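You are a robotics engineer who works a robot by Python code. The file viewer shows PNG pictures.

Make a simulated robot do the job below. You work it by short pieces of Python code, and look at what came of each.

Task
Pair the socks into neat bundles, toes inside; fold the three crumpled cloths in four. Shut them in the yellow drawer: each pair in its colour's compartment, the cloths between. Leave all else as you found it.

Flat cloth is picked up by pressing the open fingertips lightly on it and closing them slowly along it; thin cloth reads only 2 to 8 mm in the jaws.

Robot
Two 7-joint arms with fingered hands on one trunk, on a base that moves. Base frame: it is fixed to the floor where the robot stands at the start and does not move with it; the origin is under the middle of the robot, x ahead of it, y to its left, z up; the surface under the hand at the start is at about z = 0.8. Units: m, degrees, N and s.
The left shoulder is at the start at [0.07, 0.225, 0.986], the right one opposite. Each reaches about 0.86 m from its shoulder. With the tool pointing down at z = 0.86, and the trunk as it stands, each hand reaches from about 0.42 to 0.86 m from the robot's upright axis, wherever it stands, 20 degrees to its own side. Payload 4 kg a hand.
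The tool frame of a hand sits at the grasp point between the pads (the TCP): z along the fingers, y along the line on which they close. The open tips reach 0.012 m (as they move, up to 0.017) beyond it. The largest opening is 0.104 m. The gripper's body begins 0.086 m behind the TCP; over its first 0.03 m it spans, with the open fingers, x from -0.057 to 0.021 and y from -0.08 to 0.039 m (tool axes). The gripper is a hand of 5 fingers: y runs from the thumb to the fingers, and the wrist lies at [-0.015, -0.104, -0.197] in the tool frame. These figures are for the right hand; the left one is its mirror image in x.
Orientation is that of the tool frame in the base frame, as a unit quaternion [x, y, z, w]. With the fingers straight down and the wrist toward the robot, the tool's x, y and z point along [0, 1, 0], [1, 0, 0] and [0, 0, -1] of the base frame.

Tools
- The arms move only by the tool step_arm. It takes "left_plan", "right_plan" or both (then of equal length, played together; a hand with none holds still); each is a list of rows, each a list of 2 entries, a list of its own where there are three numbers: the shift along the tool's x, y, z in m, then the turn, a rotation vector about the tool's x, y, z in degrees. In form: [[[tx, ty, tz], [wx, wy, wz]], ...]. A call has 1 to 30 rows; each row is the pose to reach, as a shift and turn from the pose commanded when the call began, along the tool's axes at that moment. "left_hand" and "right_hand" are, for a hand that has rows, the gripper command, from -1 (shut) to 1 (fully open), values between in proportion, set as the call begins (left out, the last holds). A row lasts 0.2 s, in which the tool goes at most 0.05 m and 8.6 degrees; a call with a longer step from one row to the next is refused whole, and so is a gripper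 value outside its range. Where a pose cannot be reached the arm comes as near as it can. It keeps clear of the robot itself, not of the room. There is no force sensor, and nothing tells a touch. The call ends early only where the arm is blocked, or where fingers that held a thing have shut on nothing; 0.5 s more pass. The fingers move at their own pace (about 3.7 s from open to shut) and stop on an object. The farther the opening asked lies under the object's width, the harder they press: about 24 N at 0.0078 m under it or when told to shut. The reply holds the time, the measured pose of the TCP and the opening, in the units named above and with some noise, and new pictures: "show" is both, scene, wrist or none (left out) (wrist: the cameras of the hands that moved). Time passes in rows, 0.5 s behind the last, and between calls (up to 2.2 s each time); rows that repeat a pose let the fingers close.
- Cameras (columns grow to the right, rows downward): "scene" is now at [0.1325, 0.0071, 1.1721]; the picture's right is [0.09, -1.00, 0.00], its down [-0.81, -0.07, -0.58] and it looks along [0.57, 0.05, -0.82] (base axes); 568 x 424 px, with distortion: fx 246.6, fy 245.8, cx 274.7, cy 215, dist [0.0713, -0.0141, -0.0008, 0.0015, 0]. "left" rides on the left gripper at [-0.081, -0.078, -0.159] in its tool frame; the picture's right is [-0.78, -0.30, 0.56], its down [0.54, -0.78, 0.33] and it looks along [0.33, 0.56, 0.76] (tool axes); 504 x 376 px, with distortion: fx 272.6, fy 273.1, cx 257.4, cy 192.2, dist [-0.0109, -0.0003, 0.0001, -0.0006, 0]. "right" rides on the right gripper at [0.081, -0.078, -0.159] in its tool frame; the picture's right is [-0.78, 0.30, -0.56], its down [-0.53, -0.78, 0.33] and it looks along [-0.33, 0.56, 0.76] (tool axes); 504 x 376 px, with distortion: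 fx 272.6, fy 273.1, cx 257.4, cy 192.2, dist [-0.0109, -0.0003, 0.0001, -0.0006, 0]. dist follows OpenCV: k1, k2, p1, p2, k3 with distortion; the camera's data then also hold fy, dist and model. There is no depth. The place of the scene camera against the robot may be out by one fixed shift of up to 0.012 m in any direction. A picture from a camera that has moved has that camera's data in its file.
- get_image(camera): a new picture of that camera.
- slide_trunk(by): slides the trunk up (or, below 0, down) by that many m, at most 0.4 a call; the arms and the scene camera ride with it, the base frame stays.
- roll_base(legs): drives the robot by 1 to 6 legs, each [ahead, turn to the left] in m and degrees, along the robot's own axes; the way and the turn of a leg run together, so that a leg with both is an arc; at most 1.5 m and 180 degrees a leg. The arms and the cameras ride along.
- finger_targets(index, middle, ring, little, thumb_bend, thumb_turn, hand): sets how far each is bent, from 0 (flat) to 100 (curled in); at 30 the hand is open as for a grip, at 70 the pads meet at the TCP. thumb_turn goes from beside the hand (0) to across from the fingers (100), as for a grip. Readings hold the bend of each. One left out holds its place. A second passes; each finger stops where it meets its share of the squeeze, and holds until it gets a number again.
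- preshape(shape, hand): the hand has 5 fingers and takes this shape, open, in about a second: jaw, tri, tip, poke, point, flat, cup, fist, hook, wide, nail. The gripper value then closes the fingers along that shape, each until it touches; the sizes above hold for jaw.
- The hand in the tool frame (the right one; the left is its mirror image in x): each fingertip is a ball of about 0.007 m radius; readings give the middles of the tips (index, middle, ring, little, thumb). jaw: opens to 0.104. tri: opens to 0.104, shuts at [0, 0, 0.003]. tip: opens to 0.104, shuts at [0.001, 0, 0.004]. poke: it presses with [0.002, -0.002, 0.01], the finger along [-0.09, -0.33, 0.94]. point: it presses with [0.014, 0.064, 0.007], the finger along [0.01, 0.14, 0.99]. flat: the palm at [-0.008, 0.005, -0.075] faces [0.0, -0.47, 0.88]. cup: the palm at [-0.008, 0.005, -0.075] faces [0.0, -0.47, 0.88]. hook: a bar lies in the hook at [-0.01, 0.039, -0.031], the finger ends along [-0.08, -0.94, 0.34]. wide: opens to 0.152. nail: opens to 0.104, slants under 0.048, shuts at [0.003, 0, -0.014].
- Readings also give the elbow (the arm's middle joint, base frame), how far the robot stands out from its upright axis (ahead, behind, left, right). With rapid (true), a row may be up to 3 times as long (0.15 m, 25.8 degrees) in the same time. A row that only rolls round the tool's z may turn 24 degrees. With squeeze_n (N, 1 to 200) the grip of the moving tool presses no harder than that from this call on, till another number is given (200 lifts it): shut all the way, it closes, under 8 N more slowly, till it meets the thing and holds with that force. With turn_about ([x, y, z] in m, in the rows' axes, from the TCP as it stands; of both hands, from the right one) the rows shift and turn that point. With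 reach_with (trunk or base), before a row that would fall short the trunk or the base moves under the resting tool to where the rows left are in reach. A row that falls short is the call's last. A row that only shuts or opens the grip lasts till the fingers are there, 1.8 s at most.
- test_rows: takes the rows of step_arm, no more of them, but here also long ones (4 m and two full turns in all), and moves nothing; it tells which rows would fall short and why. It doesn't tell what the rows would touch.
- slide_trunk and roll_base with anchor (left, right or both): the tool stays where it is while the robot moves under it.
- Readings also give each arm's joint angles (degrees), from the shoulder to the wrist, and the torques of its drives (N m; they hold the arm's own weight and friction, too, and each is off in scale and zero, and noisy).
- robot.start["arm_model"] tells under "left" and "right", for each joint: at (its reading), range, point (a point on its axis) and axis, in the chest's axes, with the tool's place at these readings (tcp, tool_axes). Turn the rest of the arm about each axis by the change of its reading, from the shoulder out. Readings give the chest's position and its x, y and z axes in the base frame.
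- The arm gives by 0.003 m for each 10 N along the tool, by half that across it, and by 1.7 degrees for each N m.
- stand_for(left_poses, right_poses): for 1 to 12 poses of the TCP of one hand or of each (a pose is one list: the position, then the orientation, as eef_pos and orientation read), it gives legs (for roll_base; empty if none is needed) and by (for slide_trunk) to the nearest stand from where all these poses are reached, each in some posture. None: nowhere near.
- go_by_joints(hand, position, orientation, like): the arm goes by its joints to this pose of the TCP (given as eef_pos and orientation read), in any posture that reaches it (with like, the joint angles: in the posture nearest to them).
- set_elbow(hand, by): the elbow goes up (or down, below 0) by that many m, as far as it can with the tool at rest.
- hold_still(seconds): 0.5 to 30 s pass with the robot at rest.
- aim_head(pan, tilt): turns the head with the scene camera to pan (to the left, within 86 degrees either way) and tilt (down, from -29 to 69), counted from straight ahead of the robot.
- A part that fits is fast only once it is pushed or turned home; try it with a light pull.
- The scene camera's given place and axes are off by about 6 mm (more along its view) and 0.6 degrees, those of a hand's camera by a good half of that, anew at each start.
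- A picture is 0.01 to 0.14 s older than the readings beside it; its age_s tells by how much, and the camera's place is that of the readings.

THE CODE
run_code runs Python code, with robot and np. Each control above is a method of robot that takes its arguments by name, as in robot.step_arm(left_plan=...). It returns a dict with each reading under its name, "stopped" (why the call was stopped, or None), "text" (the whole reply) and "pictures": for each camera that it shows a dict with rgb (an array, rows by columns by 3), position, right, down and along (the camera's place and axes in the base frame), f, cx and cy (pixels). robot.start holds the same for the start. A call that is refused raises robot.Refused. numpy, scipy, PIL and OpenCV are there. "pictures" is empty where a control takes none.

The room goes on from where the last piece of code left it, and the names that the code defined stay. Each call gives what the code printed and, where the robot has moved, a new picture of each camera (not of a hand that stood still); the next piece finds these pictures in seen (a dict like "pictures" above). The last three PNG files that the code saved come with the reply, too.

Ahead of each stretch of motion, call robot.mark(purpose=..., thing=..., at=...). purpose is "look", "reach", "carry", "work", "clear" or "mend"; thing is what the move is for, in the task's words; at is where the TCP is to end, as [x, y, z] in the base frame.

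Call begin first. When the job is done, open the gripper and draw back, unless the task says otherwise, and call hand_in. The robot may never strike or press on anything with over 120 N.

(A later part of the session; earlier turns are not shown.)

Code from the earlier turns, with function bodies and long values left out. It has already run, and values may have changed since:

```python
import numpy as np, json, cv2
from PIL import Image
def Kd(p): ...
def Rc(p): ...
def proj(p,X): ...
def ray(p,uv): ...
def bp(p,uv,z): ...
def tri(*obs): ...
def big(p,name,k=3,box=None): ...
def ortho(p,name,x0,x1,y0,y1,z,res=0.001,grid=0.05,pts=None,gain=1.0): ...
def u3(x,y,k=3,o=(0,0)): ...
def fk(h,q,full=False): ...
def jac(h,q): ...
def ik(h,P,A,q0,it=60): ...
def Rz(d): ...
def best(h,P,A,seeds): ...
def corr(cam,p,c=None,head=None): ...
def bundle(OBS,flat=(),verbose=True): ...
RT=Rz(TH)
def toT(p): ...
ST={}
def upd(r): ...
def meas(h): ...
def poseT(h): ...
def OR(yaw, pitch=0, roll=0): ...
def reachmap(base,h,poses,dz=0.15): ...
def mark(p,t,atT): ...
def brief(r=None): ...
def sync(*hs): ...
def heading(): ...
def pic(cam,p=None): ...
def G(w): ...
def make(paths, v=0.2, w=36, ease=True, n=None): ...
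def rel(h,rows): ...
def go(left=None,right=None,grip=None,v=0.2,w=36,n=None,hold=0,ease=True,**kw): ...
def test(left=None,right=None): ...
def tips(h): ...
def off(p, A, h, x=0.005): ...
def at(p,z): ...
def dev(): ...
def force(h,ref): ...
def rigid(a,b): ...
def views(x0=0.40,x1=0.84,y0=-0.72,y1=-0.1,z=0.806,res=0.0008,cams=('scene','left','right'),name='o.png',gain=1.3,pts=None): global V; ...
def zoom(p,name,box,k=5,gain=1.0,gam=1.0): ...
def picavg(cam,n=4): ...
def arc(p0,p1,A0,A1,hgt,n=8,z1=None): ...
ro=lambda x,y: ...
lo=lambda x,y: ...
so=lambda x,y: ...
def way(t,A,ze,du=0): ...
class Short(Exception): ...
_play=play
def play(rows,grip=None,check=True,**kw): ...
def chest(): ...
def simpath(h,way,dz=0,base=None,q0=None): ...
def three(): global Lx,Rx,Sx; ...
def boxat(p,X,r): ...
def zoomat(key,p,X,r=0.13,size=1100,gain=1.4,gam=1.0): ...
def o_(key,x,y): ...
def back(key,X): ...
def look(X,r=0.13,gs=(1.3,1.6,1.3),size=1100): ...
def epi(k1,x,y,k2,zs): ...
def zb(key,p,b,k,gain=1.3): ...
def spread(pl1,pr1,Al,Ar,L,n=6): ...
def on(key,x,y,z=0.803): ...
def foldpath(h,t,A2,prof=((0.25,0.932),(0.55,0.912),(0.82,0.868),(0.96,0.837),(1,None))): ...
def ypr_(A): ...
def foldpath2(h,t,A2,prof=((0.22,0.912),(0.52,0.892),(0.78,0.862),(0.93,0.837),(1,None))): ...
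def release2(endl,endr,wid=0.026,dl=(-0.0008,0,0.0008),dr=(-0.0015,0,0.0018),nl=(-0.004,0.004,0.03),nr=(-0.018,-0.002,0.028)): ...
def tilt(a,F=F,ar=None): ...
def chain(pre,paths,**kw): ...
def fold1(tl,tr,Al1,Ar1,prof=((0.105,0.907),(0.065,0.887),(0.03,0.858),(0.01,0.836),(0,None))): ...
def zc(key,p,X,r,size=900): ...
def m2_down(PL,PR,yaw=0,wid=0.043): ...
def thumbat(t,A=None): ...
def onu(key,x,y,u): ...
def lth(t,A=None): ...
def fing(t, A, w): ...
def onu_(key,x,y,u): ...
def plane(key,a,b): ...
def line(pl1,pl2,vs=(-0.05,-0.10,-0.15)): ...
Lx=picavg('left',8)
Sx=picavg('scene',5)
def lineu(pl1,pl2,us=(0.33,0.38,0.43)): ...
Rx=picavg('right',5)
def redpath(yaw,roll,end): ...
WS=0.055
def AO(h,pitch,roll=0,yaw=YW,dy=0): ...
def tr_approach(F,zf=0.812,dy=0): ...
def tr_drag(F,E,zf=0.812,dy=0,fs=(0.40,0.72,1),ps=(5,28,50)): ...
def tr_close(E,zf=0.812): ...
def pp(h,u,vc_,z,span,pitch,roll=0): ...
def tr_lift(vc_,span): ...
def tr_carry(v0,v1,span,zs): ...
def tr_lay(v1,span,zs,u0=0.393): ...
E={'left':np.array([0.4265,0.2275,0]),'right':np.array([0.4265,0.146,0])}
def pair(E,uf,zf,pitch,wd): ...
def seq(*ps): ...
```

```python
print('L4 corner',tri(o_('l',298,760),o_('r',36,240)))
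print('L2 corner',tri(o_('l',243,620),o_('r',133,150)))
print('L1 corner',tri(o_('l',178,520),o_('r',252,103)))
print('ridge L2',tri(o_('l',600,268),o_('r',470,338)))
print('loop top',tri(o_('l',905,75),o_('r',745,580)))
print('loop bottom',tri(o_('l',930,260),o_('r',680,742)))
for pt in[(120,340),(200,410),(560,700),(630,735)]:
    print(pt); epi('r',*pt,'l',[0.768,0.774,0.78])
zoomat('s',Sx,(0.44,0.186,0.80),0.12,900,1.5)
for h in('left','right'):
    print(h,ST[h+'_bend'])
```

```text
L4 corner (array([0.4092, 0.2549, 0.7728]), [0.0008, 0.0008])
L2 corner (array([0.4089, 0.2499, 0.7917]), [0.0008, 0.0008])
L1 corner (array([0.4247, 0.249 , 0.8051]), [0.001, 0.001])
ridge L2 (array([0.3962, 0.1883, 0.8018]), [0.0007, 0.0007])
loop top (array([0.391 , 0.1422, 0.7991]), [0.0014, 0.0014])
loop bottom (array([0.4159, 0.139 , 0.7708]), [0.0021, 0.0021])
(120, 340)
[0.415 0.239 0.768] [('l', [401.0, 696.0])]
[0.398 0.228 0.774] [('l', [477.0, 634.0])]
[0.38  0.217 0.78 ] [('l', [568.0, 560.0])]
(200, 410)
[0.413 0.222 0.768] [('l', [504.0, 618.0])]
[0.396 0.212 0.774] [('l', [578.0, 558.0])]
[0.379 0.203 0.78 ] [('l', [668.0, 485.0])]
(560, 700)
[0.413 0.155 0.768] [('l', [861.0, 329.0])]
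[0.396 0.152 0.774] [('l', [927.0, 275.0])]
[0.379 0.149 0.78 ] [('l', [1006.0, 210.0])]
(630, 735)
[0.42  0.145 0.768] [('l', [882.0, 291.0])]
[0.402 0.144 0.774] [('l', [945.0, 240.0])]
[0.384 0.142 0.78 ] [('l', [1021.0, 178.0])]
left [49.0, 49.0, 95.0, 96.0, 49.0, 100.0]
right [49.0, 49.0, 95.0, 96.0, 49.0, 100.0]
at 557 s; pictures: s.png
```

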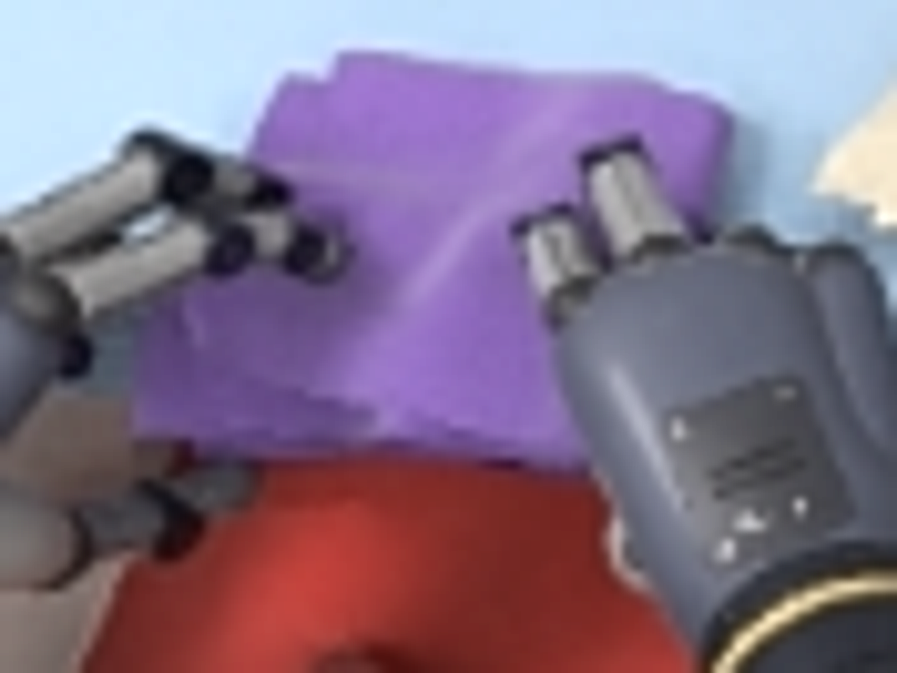

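```python
def pair2(E,uf,zf,pitch,wd,yl=28,yr=28): return {'left':fing((uf,E['left'][1],zf),AO('left',pitch,yaw=yl),wd),'right':fing((uf+(yr<27)*0.0022*(28-yr)/10,E['right'][1],zf),AO('right',pitch,yaw=yr),wd)}
rows=seq(pair2(E,0.4465,0.8102,50,WS,27,25),pair2(E,0.449,0.8102,50,WS,25,21),pair2(E,0.453,0.8102,50,WS,23,17),pair2(E,0.456,0.8102,50,WS,22,14))
play(rows)
three()
zb('l',Lx,(200,130,400,330),5,1.6); zb('r',Rx,(100,110,310,320),5,1.8); zoomat('s',Sx,(0.44,0.186,0.80),0.12,900,1.5)
brief(); print(tips('left').round(4)[[0,1,4]],tips('right').round(4)[[0,1,4]]); print(RT.T@np.array(ST['left_elbow']))
```

```text
left [0.4334 0.2373 0.7867] ypr [-22.1  49.9  -0.1] w 0.0554 q [2, 41, -8, 93, 125, -16, -85]
right [0.4354 0.1403 0.7862] ypr [14.1 50.   0.1] w 0.0547 q [50, -10, -91, 65, -40, -67, 100]
t 558.0 stopped None
[[0.4535 0.2193 0.8112]
 [0.4604 0.2357 0.8101]
 [0.4151 0.2457 0.7579]] [[0.4577 0.1552 0.8107]
 [0.4617 0.1377 0.8108]
 [0.4156 0.1357 0.7575]]
[-0.07227558  0.35502287  0.858     ]
at 558 s; pictures: scene, right, left, l.png, r.png, s.png
```

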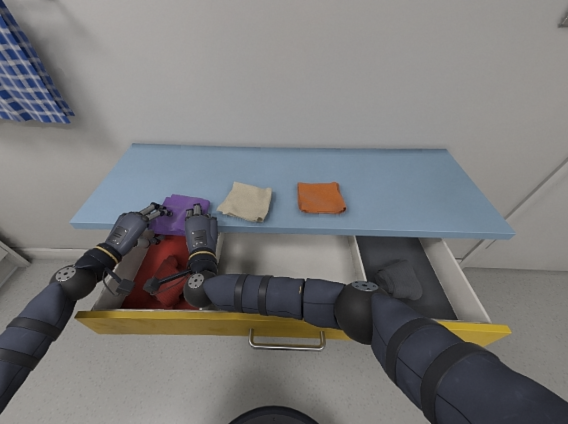

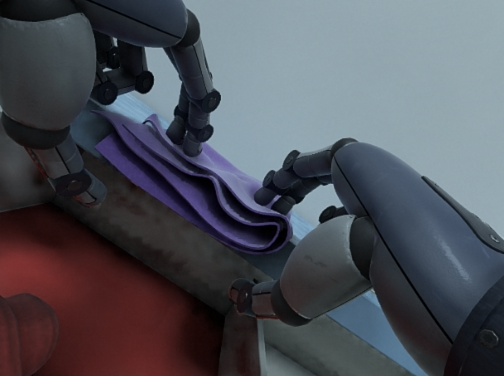

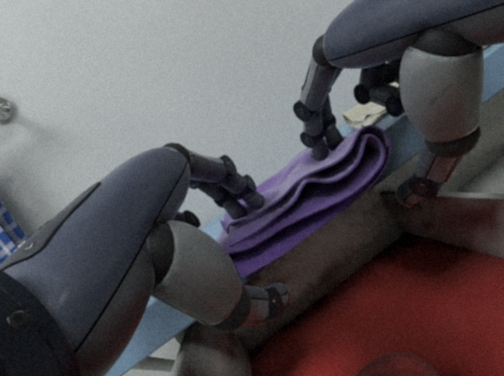

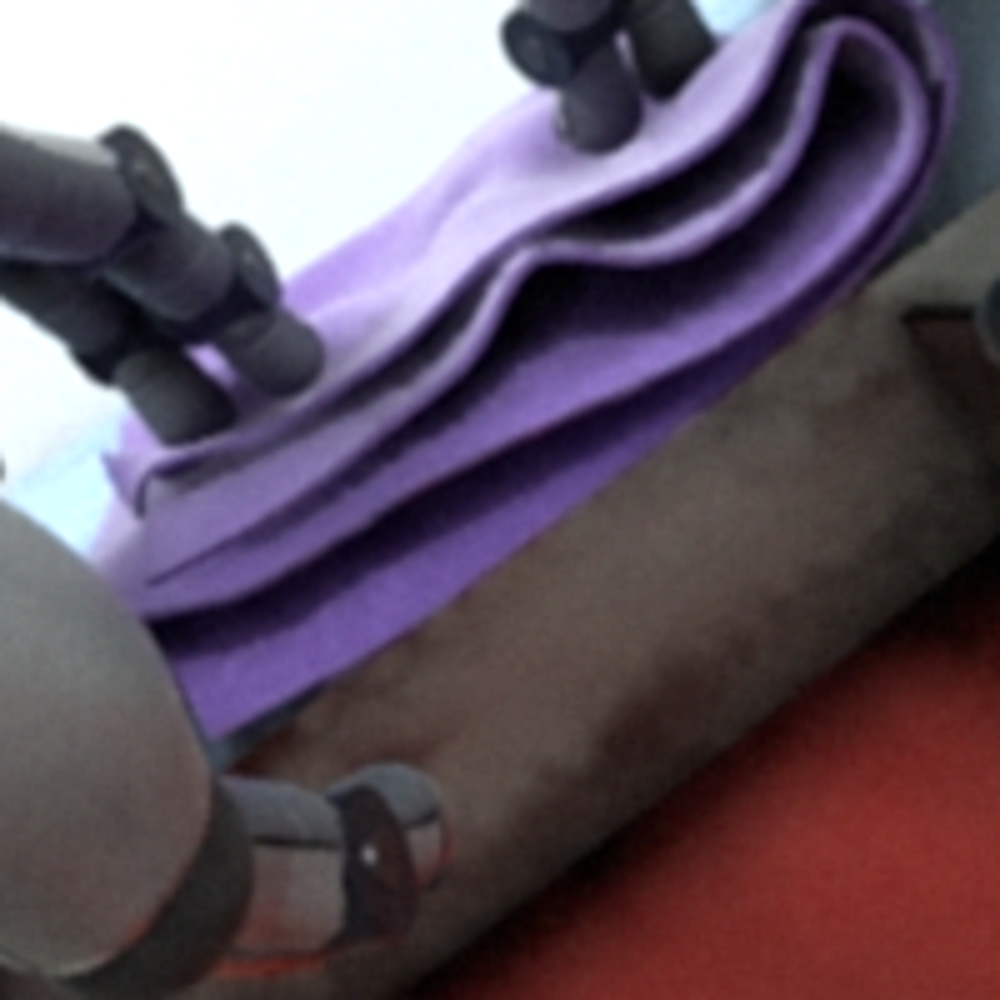

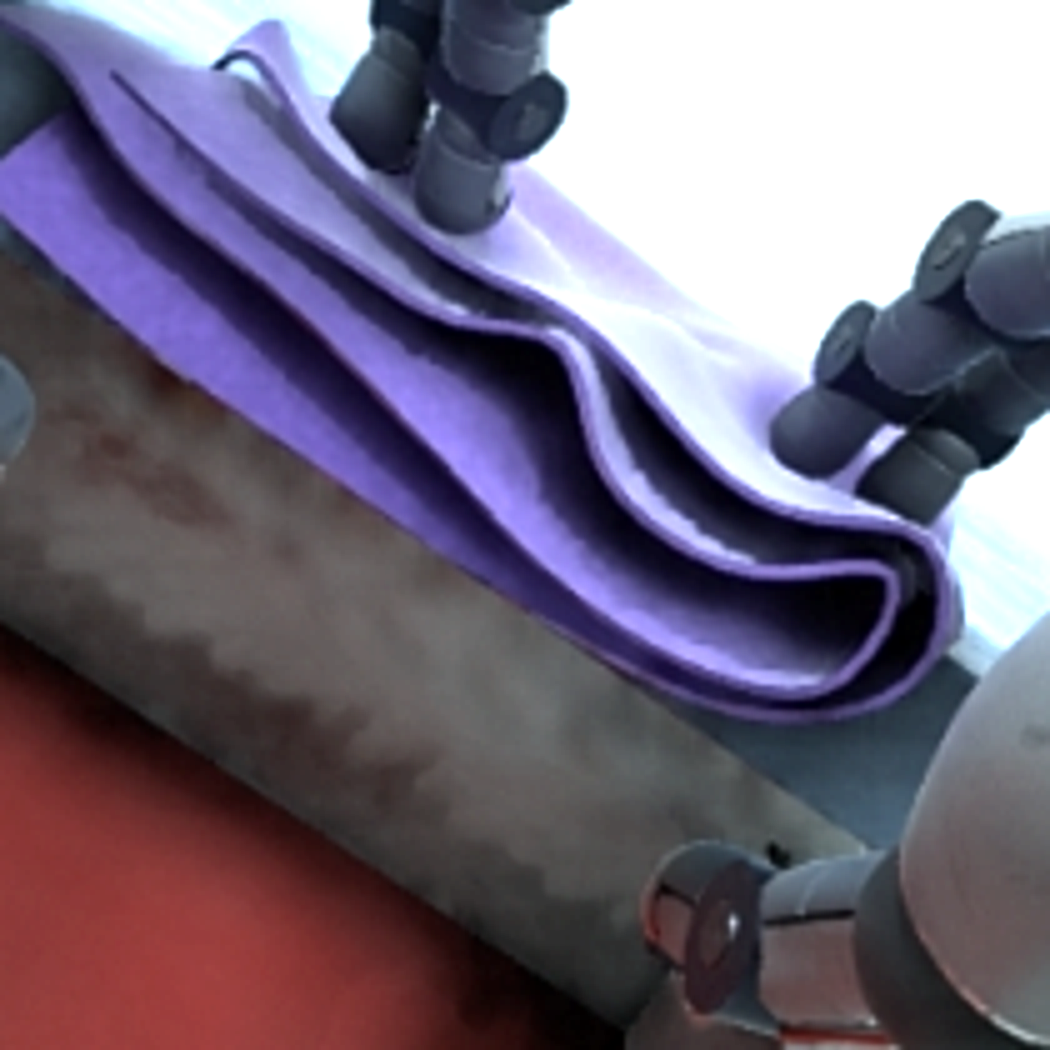

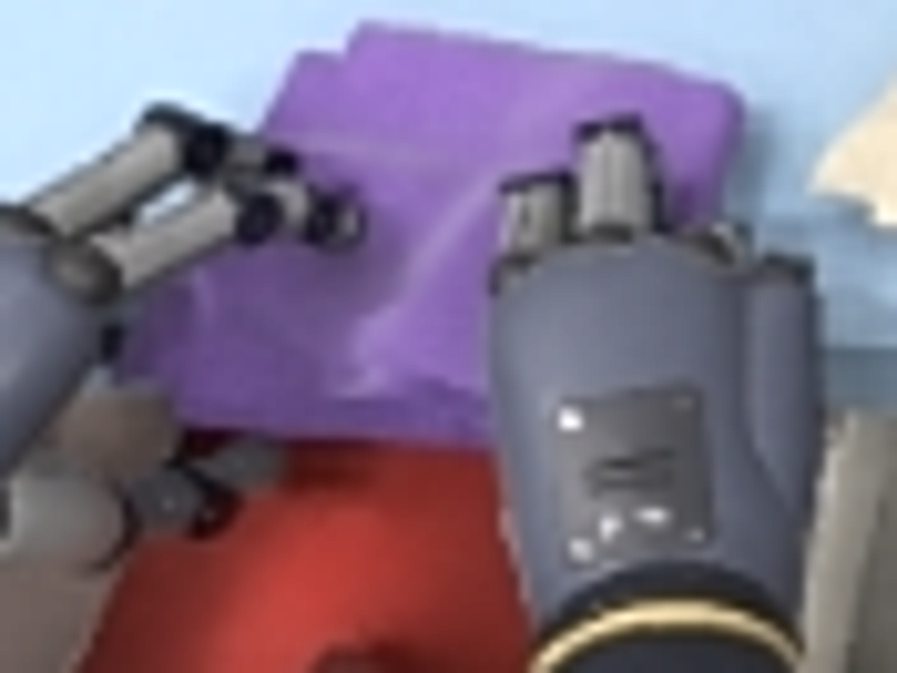

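```python
print('L4 corner',tri(o_('l',213,737),o_('r',-20,192)),'L2',tri(o_('l',145,583),o_('r',112,75)),'L1',tri(o_('l',140,515),o_('r',213,68)),'loop',tri(o_('l',900,230),o_('r',790,718)))
def byth(h,vf,tu,tz,wd,zf,yaw):
    sep=wd+0.014; dz=zf-tz; pit=np.degrees(np.arcsin(min(0.98,dz/sep)))-np.degrees(0.001/sep)*0
    uf=tu+sep*np.cos(np.radians(pit))*np.cos(np.radians(yaw))
    return fing((uf,vf,zf),AO(h,pit,yaw=yaw),wd),uf,pit
plan1=[(0.0455,0.4165,0.7665),(0.040,0.4165,0.772),(0.0343,0.415,0.778),(0.0287,0.4135,0.784),(0.024,0.412,0.788),(0.024,0.4115,0.7885)]
rows={'left':[],'right':[]}
for i,(wd,tu,tz) in enumerate(plan1):
    for h,yw in(('left',22),('right',14+i*1.0)):
        ps,uf,pit=byth(h,E[h][1],tu,tz,wd,0.8118,yw); rows[h].append(ps); print(h,round(uf,4),round(pit,1),end=' | ')
    print()
mark('reach','purple cloth',rows['right'][-1][0])
play(rows,{'left':0.024,'right':0.024})
three()
zb('l',Lx,(200,130,400,330),5,1.6); zb('r',Rx,(100,110,310,320),5,1.8); zoomat('s',Sx,(0.44,0.186,0.80),0.12,900,1.5)
brief(); print(tips('left').round(4)[[0,1,4]],tips('right').round(4)[[0,1,4]])
```

```text
L4 corner (array([0.4224, 0.2587, 0.7793]), [0.001, 0.001]) L2 (array([0.4244, 0.2541, 0.8007]), [0.0007, 0.0007]) L1 (array([0.4429, 0.2516, 0.8065]), [0.0009, 0.0009]) loop (array([0.4435, 0.1327, 0.7749]), [0.0032, 0.0032])
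left 0.4523 49.6 | right 0.4539 49.6 | 
left 0.4503 47.5 | right 0.4518 47.5 | 
left 0.447 44.4 | right 0.4482 44.4 | 
left 0.4436 40.6 | right 0.4445 40.6 | 
left 0.4395 38.8 | right 0.4402 38.8 | 
left 0.4393 37.8 | right 0.4399 37.8 | 
left [0.4235 0.2345 0.8045] ypr [-21.8  38.1  -0.1] w 0.0179 q [28, 69, -52, 102, 132, 6, -65]
right [0.4248 0.1401 0.8031] ypr [19.1 38.3 -0.2] w 0.0179 q [53, -6, -86, 75, -22, -64, 84]
t 560.5 stopped None
[[0.4334 0.2226 0.8105]
 [0.4404 0.2379 0.8117]
 [0.4132 0.2384 0.7926]] [[0.4345 0.1528 0.8101]
 [0.44   0.1358 0.8097]
 [0.4149 0.1363 0.7904]]
at 561 s; pictures: scene, right, left, l.png, r.png, s.png
```

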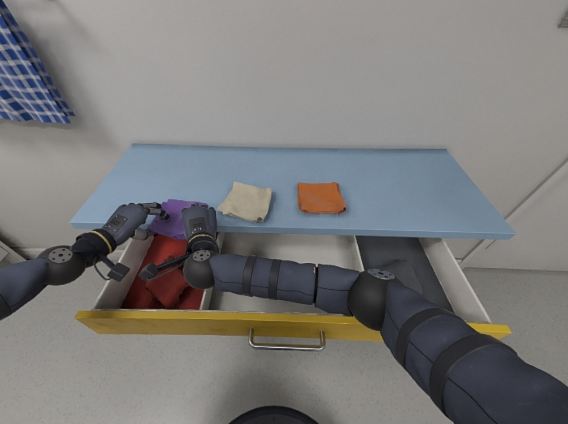

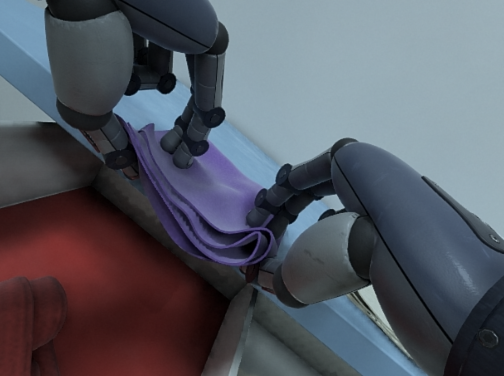

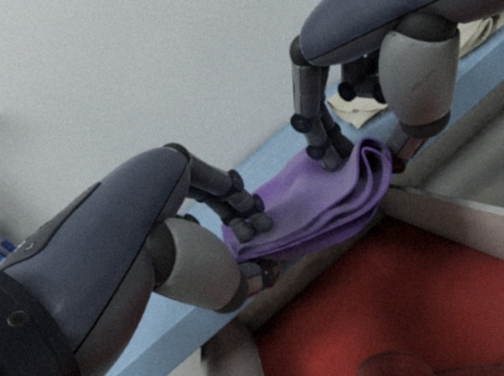

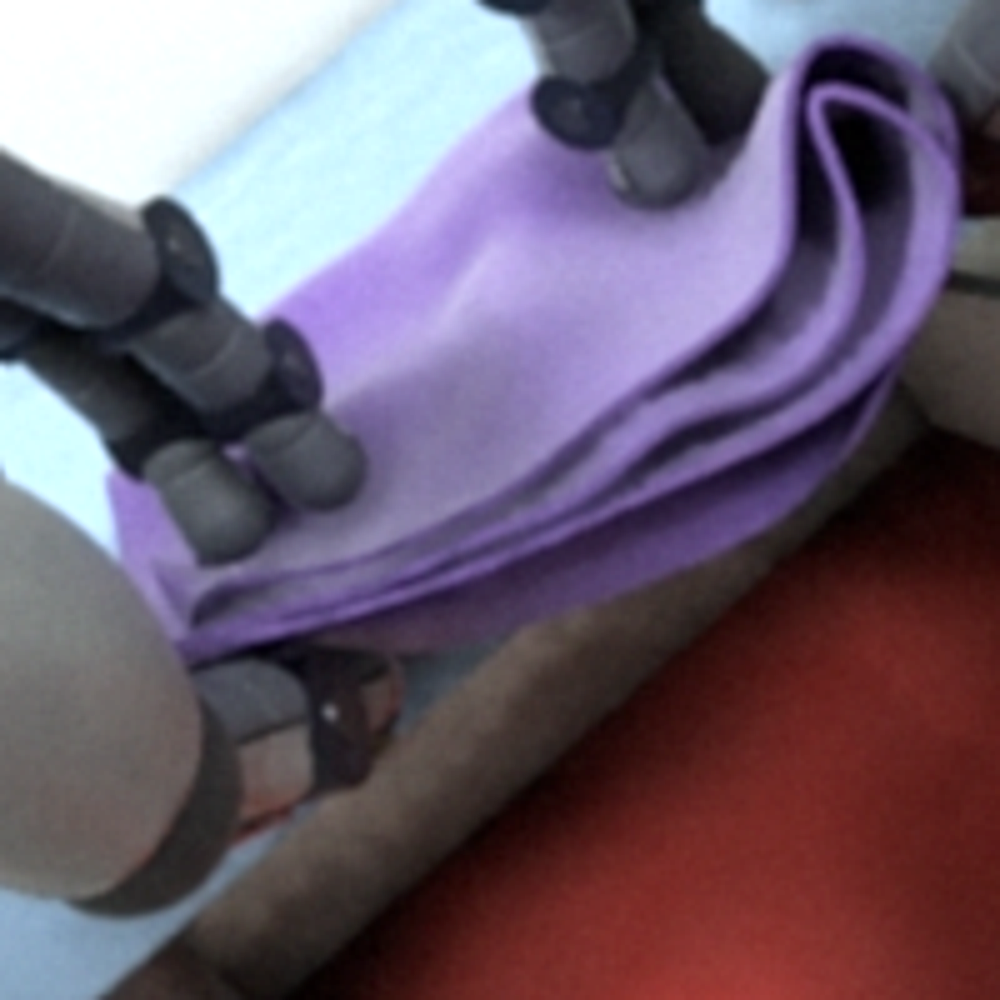

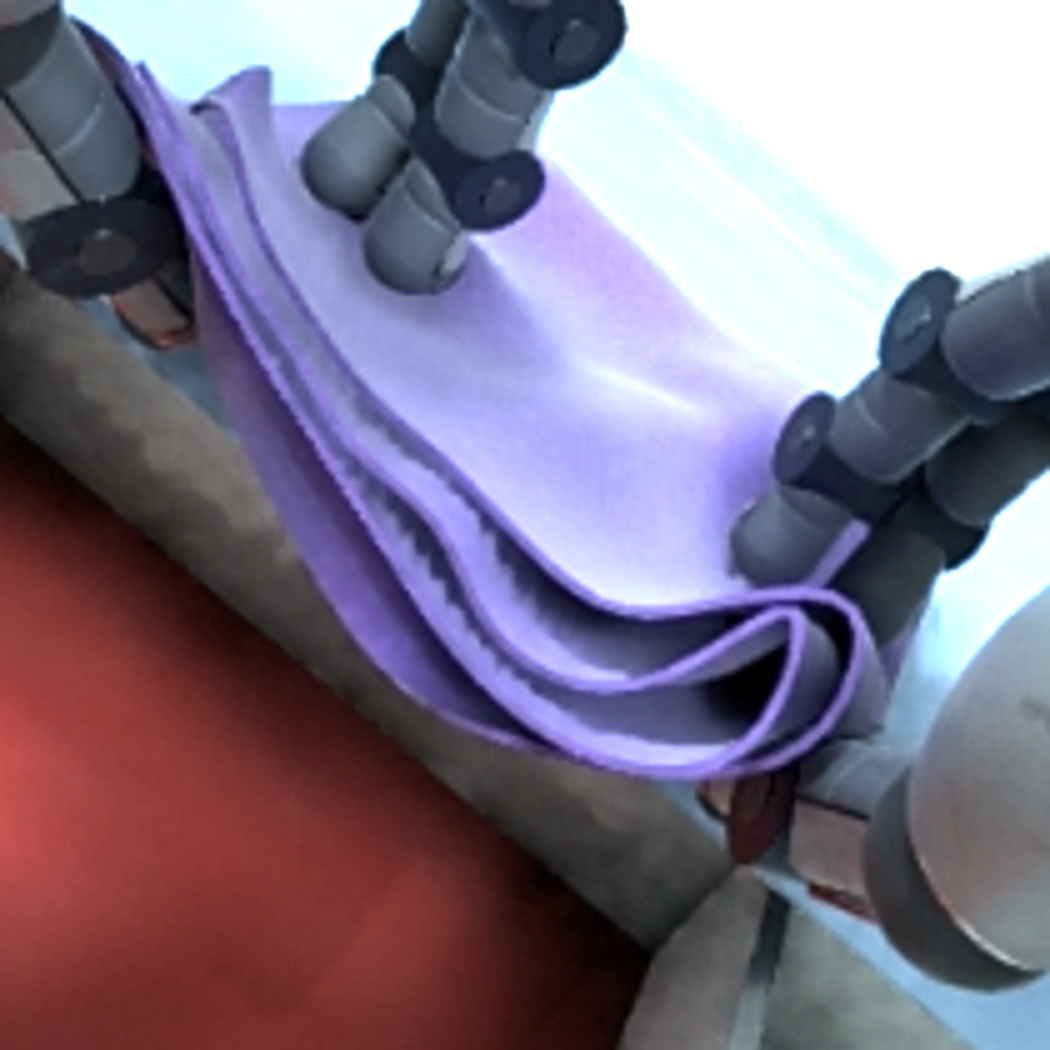

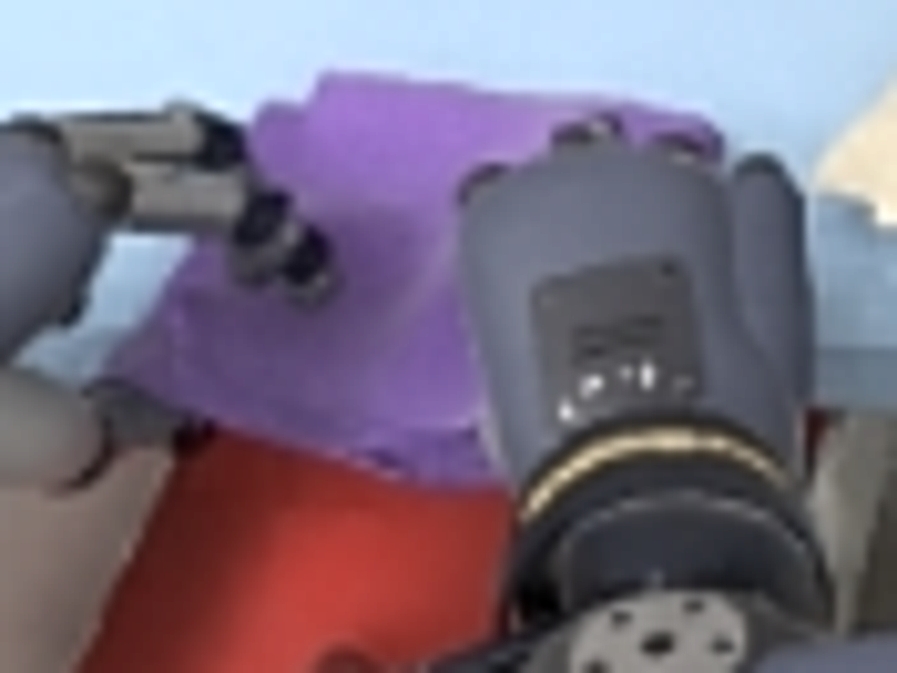

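```python
Rx=picavg('right',10); Lx=picavg('left',20); Sx=picavg('scene',8)
zb('r',Rx,(100,105,175,215),10,2.6); zb('l',Lx,(220,235,320,295),11,2.3); zb('s',Sx,(128,215,178,248),22,1.8)
print(Rx['position'],Lx['position'])
```

```text
[0.24707344 0.16600877 0.87912116] [0.24408107 0.2181496  0.8816572 ]
at 561 s; pictures: r.png, l.png, s.png
```

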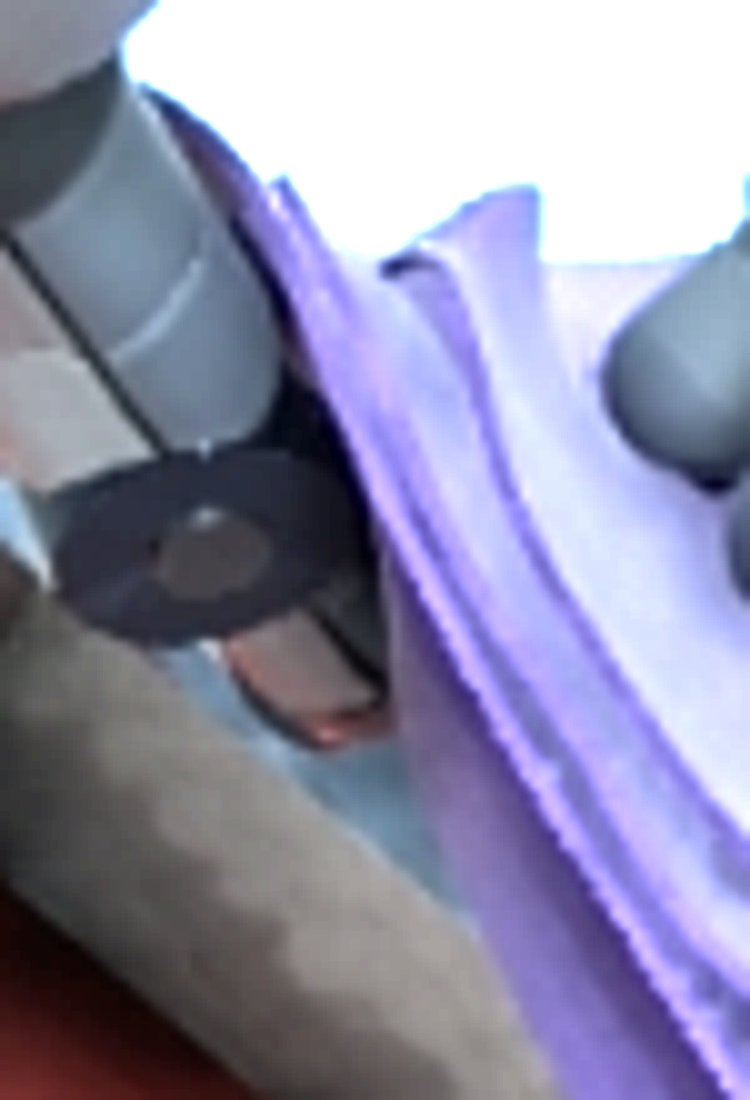

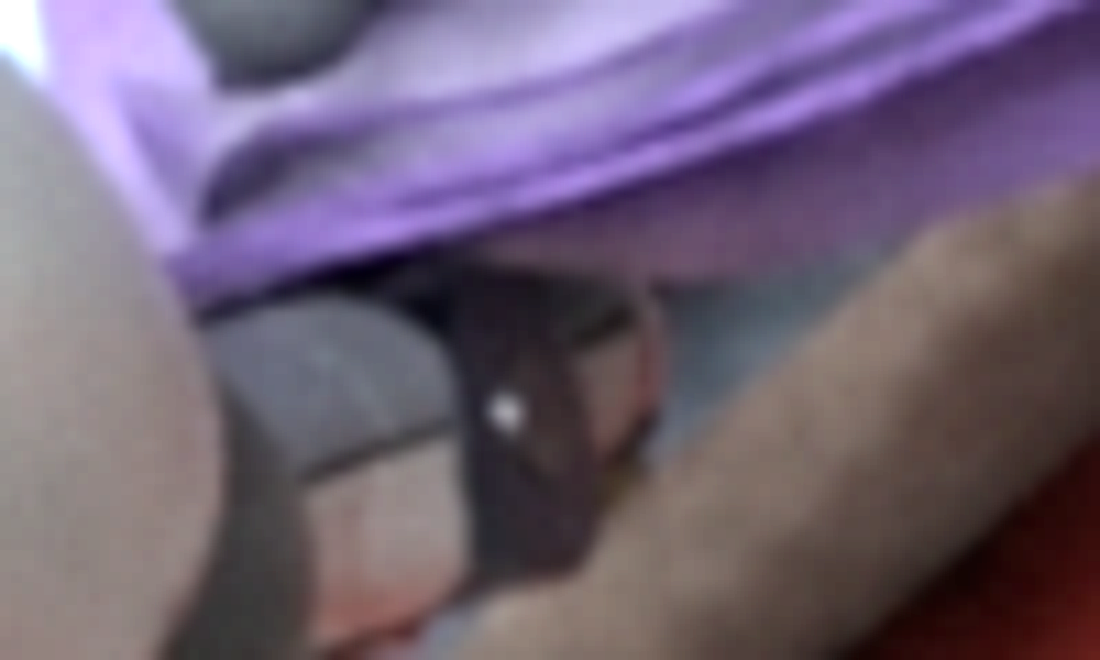

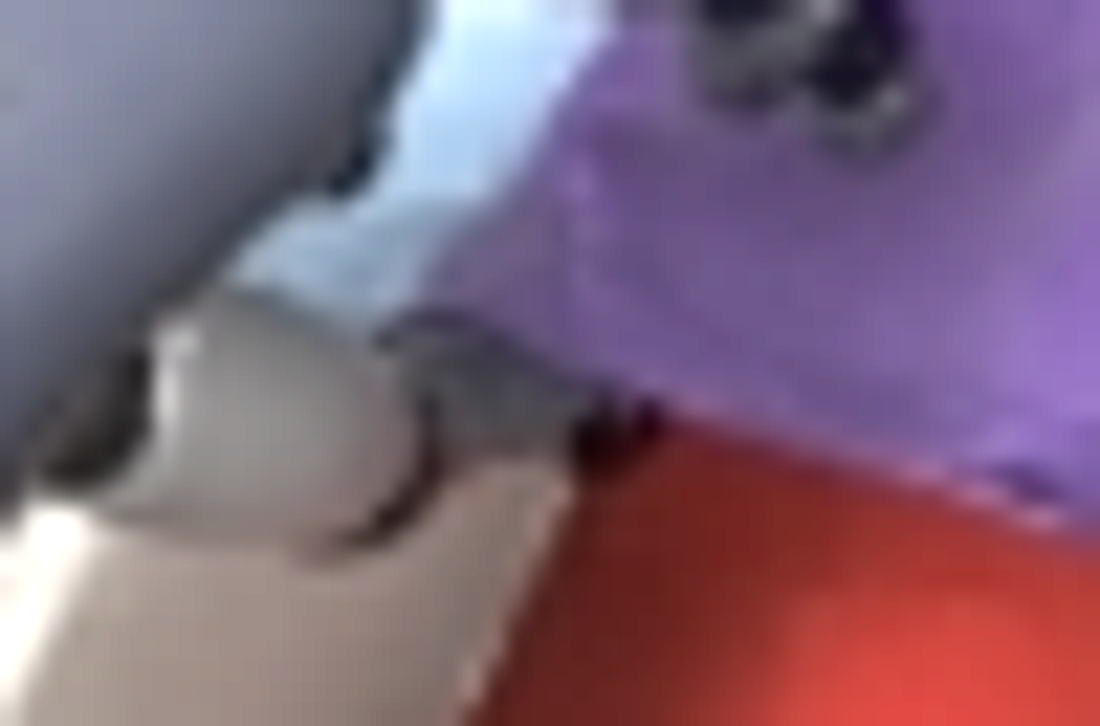

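```python
import inspect
three()
brief()
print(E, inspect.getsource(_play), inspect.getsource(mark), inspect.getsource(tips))
for k,p in (('r',Rx),('l',Lx),('s',Sx)):
    im=Image.fromarray(np.clip(p['rgb'].astype(float)*1.2,0,255).astype(np.uint8)); im=im.resize((im.width*2,im.height*2),Image.LANCZOS); im.save(k+'.png')
```

```text
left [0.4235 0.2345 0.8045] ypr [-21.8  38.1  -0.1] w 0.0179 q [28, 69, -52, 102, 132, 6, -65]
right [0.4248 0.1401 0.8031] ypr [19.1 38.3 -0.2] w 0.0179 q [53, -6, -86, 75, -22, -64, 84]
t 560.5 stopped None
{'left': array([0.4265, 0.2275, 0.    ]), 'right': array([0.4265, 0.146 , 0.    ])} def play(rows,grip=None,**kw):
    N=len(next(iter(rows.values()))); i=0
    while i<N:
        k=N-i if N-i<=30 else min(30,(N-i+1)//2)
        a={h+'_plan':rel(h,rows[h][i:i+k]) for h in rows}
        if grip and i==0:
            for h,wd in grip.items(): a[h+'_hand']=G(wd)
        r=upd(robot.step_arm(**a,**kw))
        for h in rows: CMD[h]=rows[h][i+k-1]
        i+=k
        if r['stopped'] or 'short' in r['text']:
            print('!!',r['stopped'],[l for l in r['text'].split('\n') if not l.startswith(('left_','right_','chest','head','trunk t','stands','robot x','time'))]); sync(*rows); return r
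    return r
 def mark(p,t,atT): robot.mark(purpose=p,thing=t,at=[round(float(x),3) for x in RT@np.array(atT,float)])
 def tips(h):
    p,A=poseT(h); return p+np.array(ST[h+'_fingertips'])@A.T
at 561 s; pictures: r.png, l.png, s.png
```

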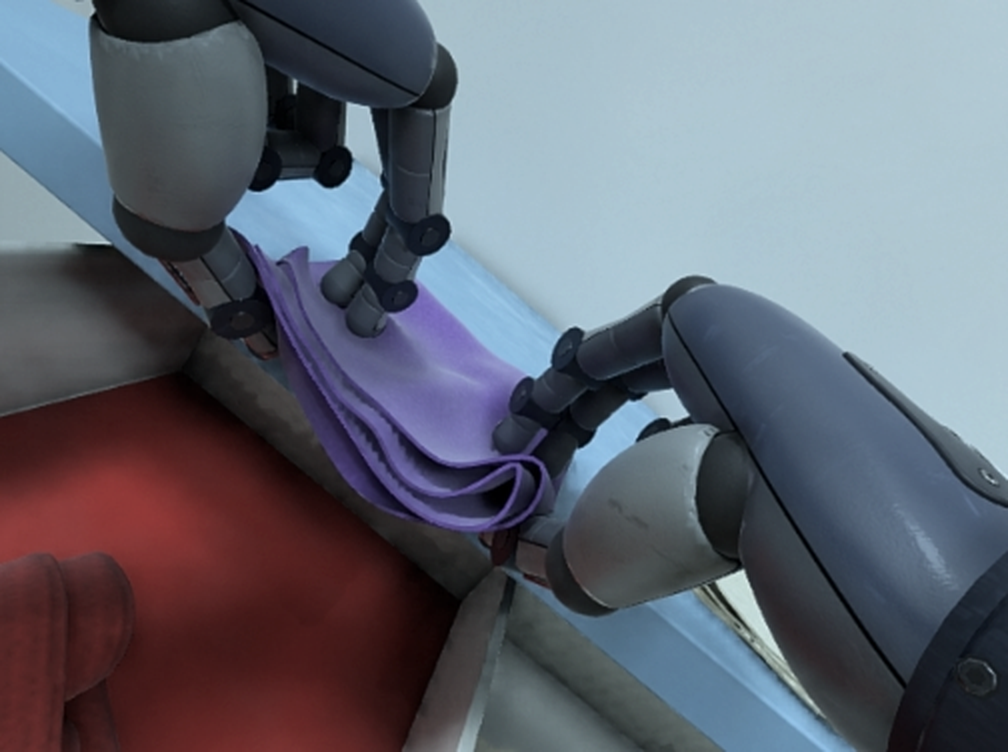

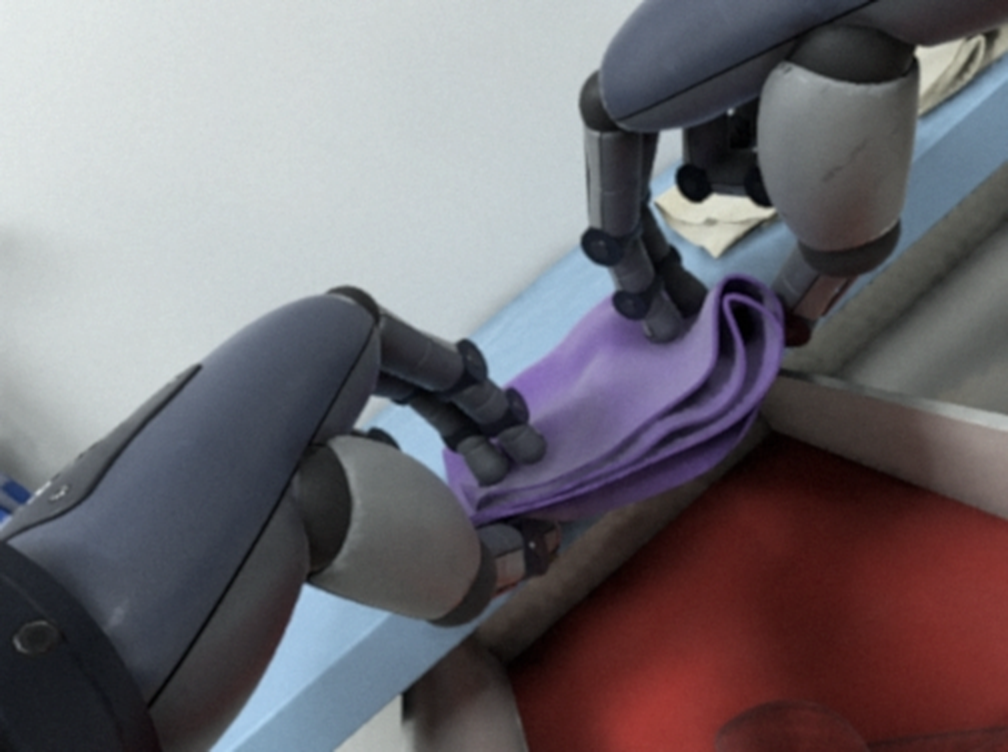

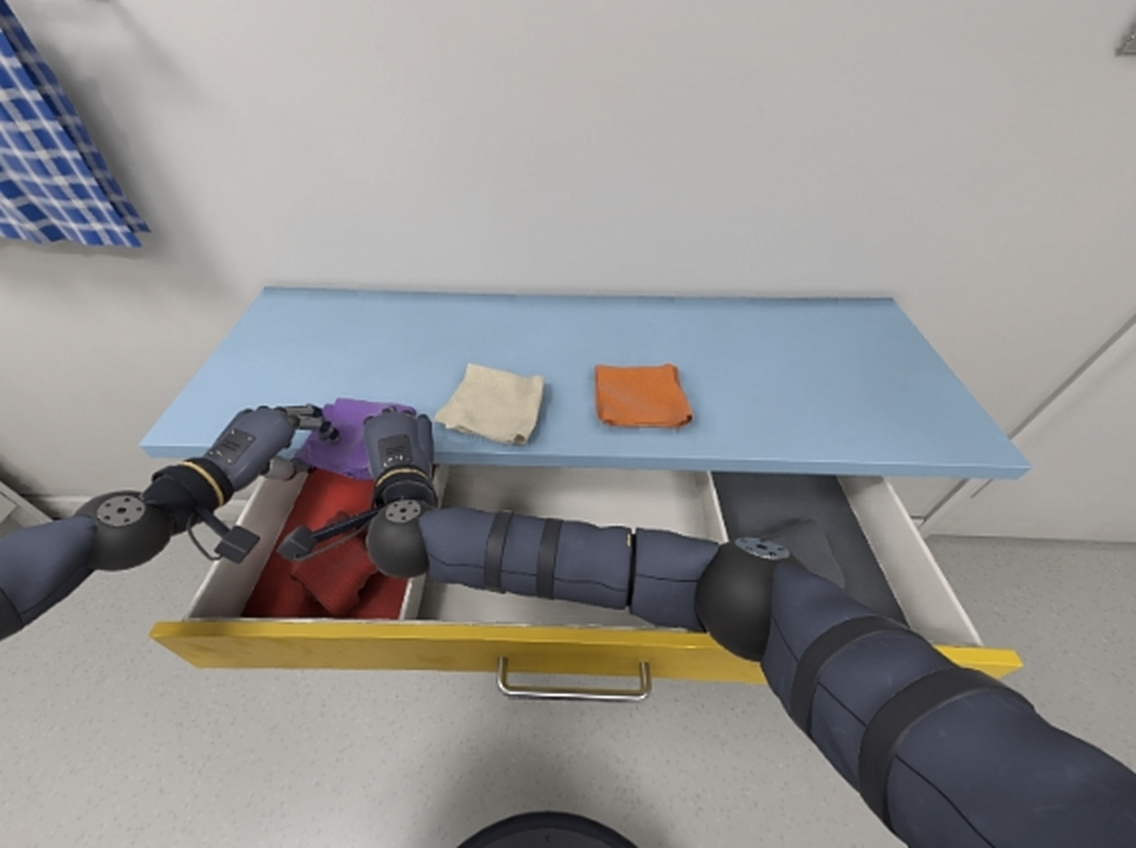

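```python
print(tips('left').round(4)); print(tips('right').round(4))
tl=tips('left')[4]
zoomat('r',Rx,tl+[0.005,-0.01,0.005],r=0.04,size=1000,gain=1.8)
zoomat('l',Lx,tl+[0.005,-0.01,0.005],r=0.04,size=1000,gain=1.8)
zoomat('s',Sx,tl+[0.02,-0.04,0.005],r=0.1,size=1000,gain=1.3)
```

```text
[[0.4334 0.2226 0.8105]
 [0.4404 0.2379 0.8117]
 [0.3944 0.2734 0.8472]
 [0.3946 0.2846 0.8516]
 [0.4132 0.2384 0.7926]]
[[0.4345 0.1528 0.8101]
 [0.44   0.1358 0.8097]
 [0.3934 0.1033 0.8452]
 [0.3926 0.0901 0.8503]
 [0.4149 0.1363 0.7904]]
at 561 s; pictures: r.png, l.png, s.png
```

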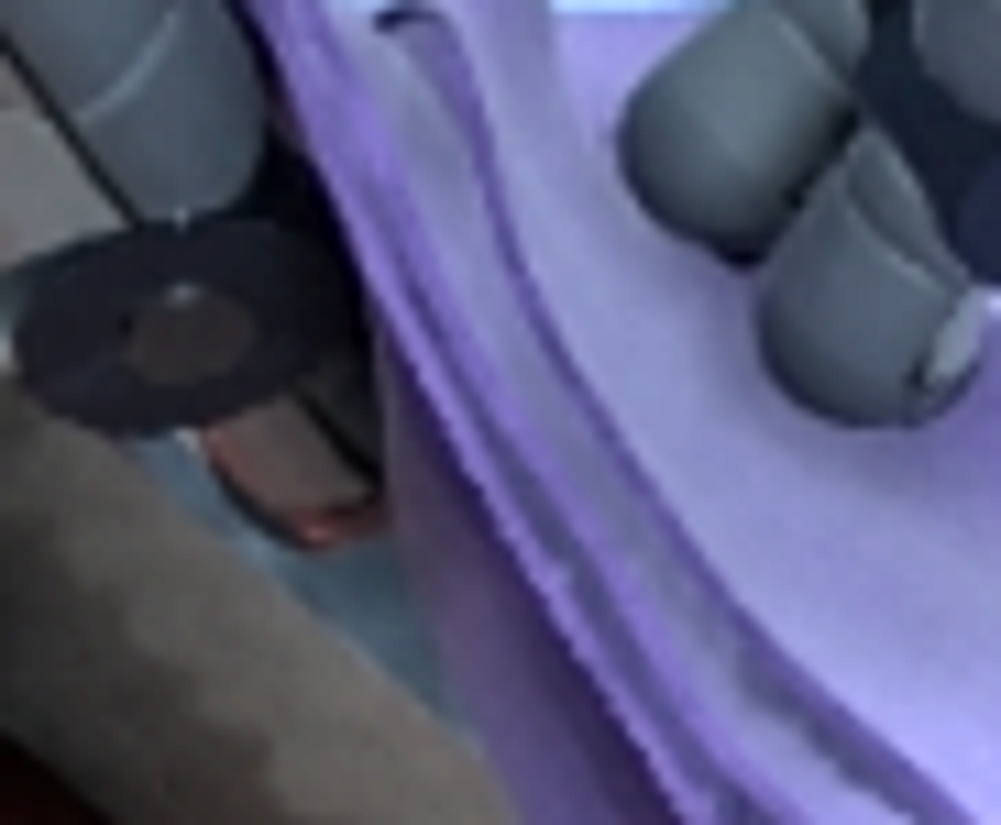

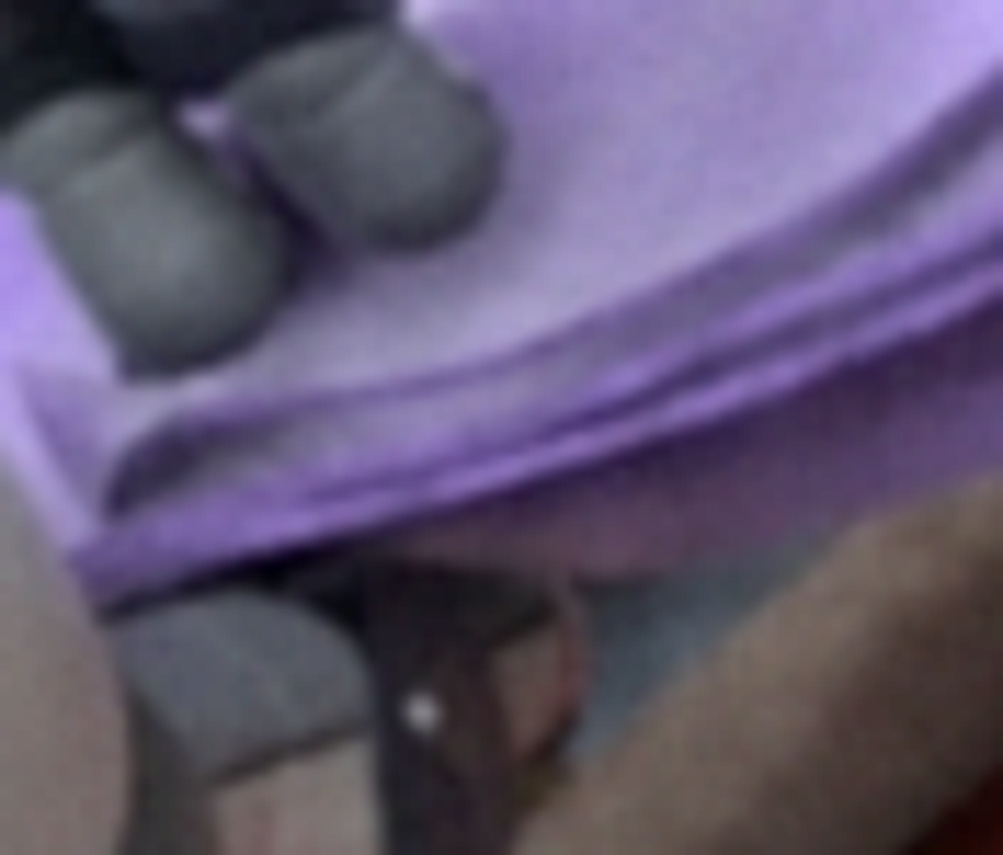

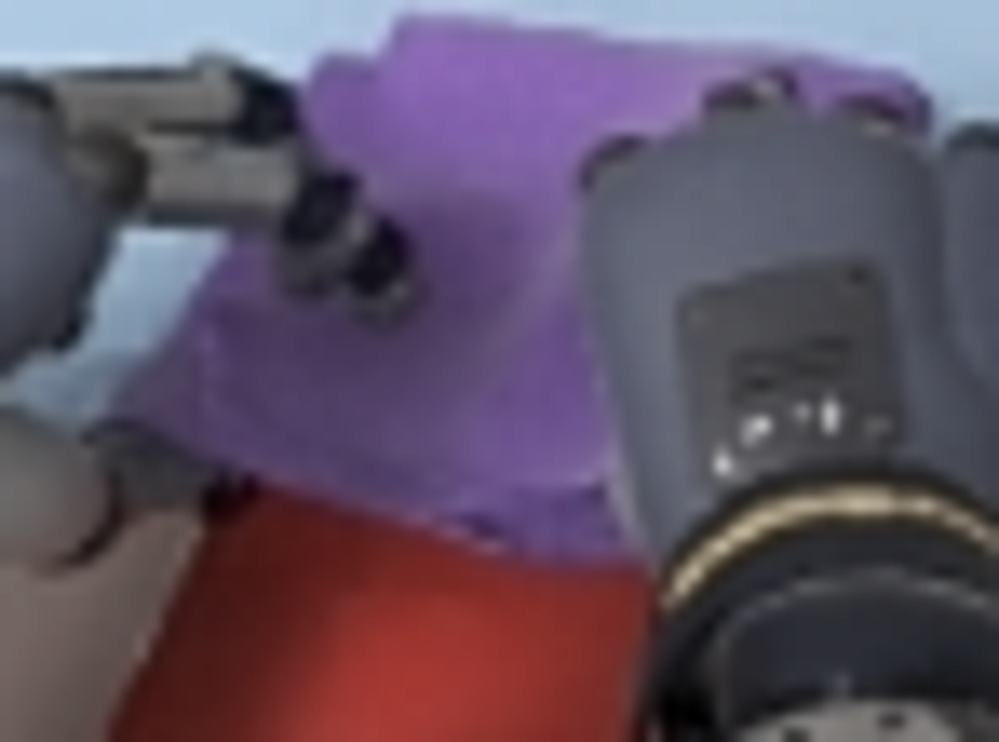

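```python
rows={'left':[],'right':[]}
for wd,tu,tz,zf in [(0.013,0.4118,0.7945,0.8108),(0.008,0.4105,0.798,0.812),(0.004,0.409,0.802,0.8138)]:
    for h,vf,yw,du in(('left',0.230,22,0),('right',0.1443,19,0.001)):
        P,uf,pit=byth(h,vf,tu+du,tz,wd,zf,yw); rows[h].append(P); print(h,P[0].round(4),round(uf,4),round(pit,1))
for h in rows: rows[h]+=[rows[h][-1]]*2
mark('reach','purple cloth',rows['right'][-1][0])
play(rows,{'left':0,'right':0},squeeze_n=10)
brief(); three()
tl=tips('left')[4]; print(tips('left').round(4),tips('right').round(4))
zoomat('r',Rx,tl+[0.0,-0.04,0.005],r=0.09,size=1000,gain=1.6)
zoomat('l',Lx,tl+[0.0,-0.04,0.005],r=0.09,size=1000,gain=1.6)
```

```text
left [0.4199 0.2348 0.8061] 0.4318 37.1
right [0.4211 0.1401 0.8061] 0.4332 37.1
left [0.4164 0.234  0.8084] 0.4262 39.5
right [0.4175 0.1408 0.8084] 0.4275 39.5
left [0.4132 0.2334 0.8112] 0.4216 41.0
right [0.4143 0.1414 0.8112] 0.4229 41.0
left [0.4135 0.2335 0.8106] ypr [-22.1  41.   -0.1] w 0.0086 q [14, 66, -37, 103, 124, 4, -61]
right [0.4156 0.1413 0.8106] ypr [18.8 41.1 -0. ] w 0.0096 q [52, -6, -86, 77, -26, -66, 86]
t 562.0 stopped None
[[0.4195 0.2226 0.8145]
 [0.4265 0.2376 0.8145]
 [0.379  0.2742 0.8559]
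 [0.3813 0.2868 0.859 ]
 [0.4089 0.234  0.8049]] [[0.4217 0.1524 0.8145]
 [0.4269 0.136  0.8143]
 [0.3799 0.1028 0.8561]
 [0.3788 0.0896 0.8606]
 [0.4107 0.1414 0.8052]]
at 562 s; pictures: scene, right, left, r.png, l.png
```

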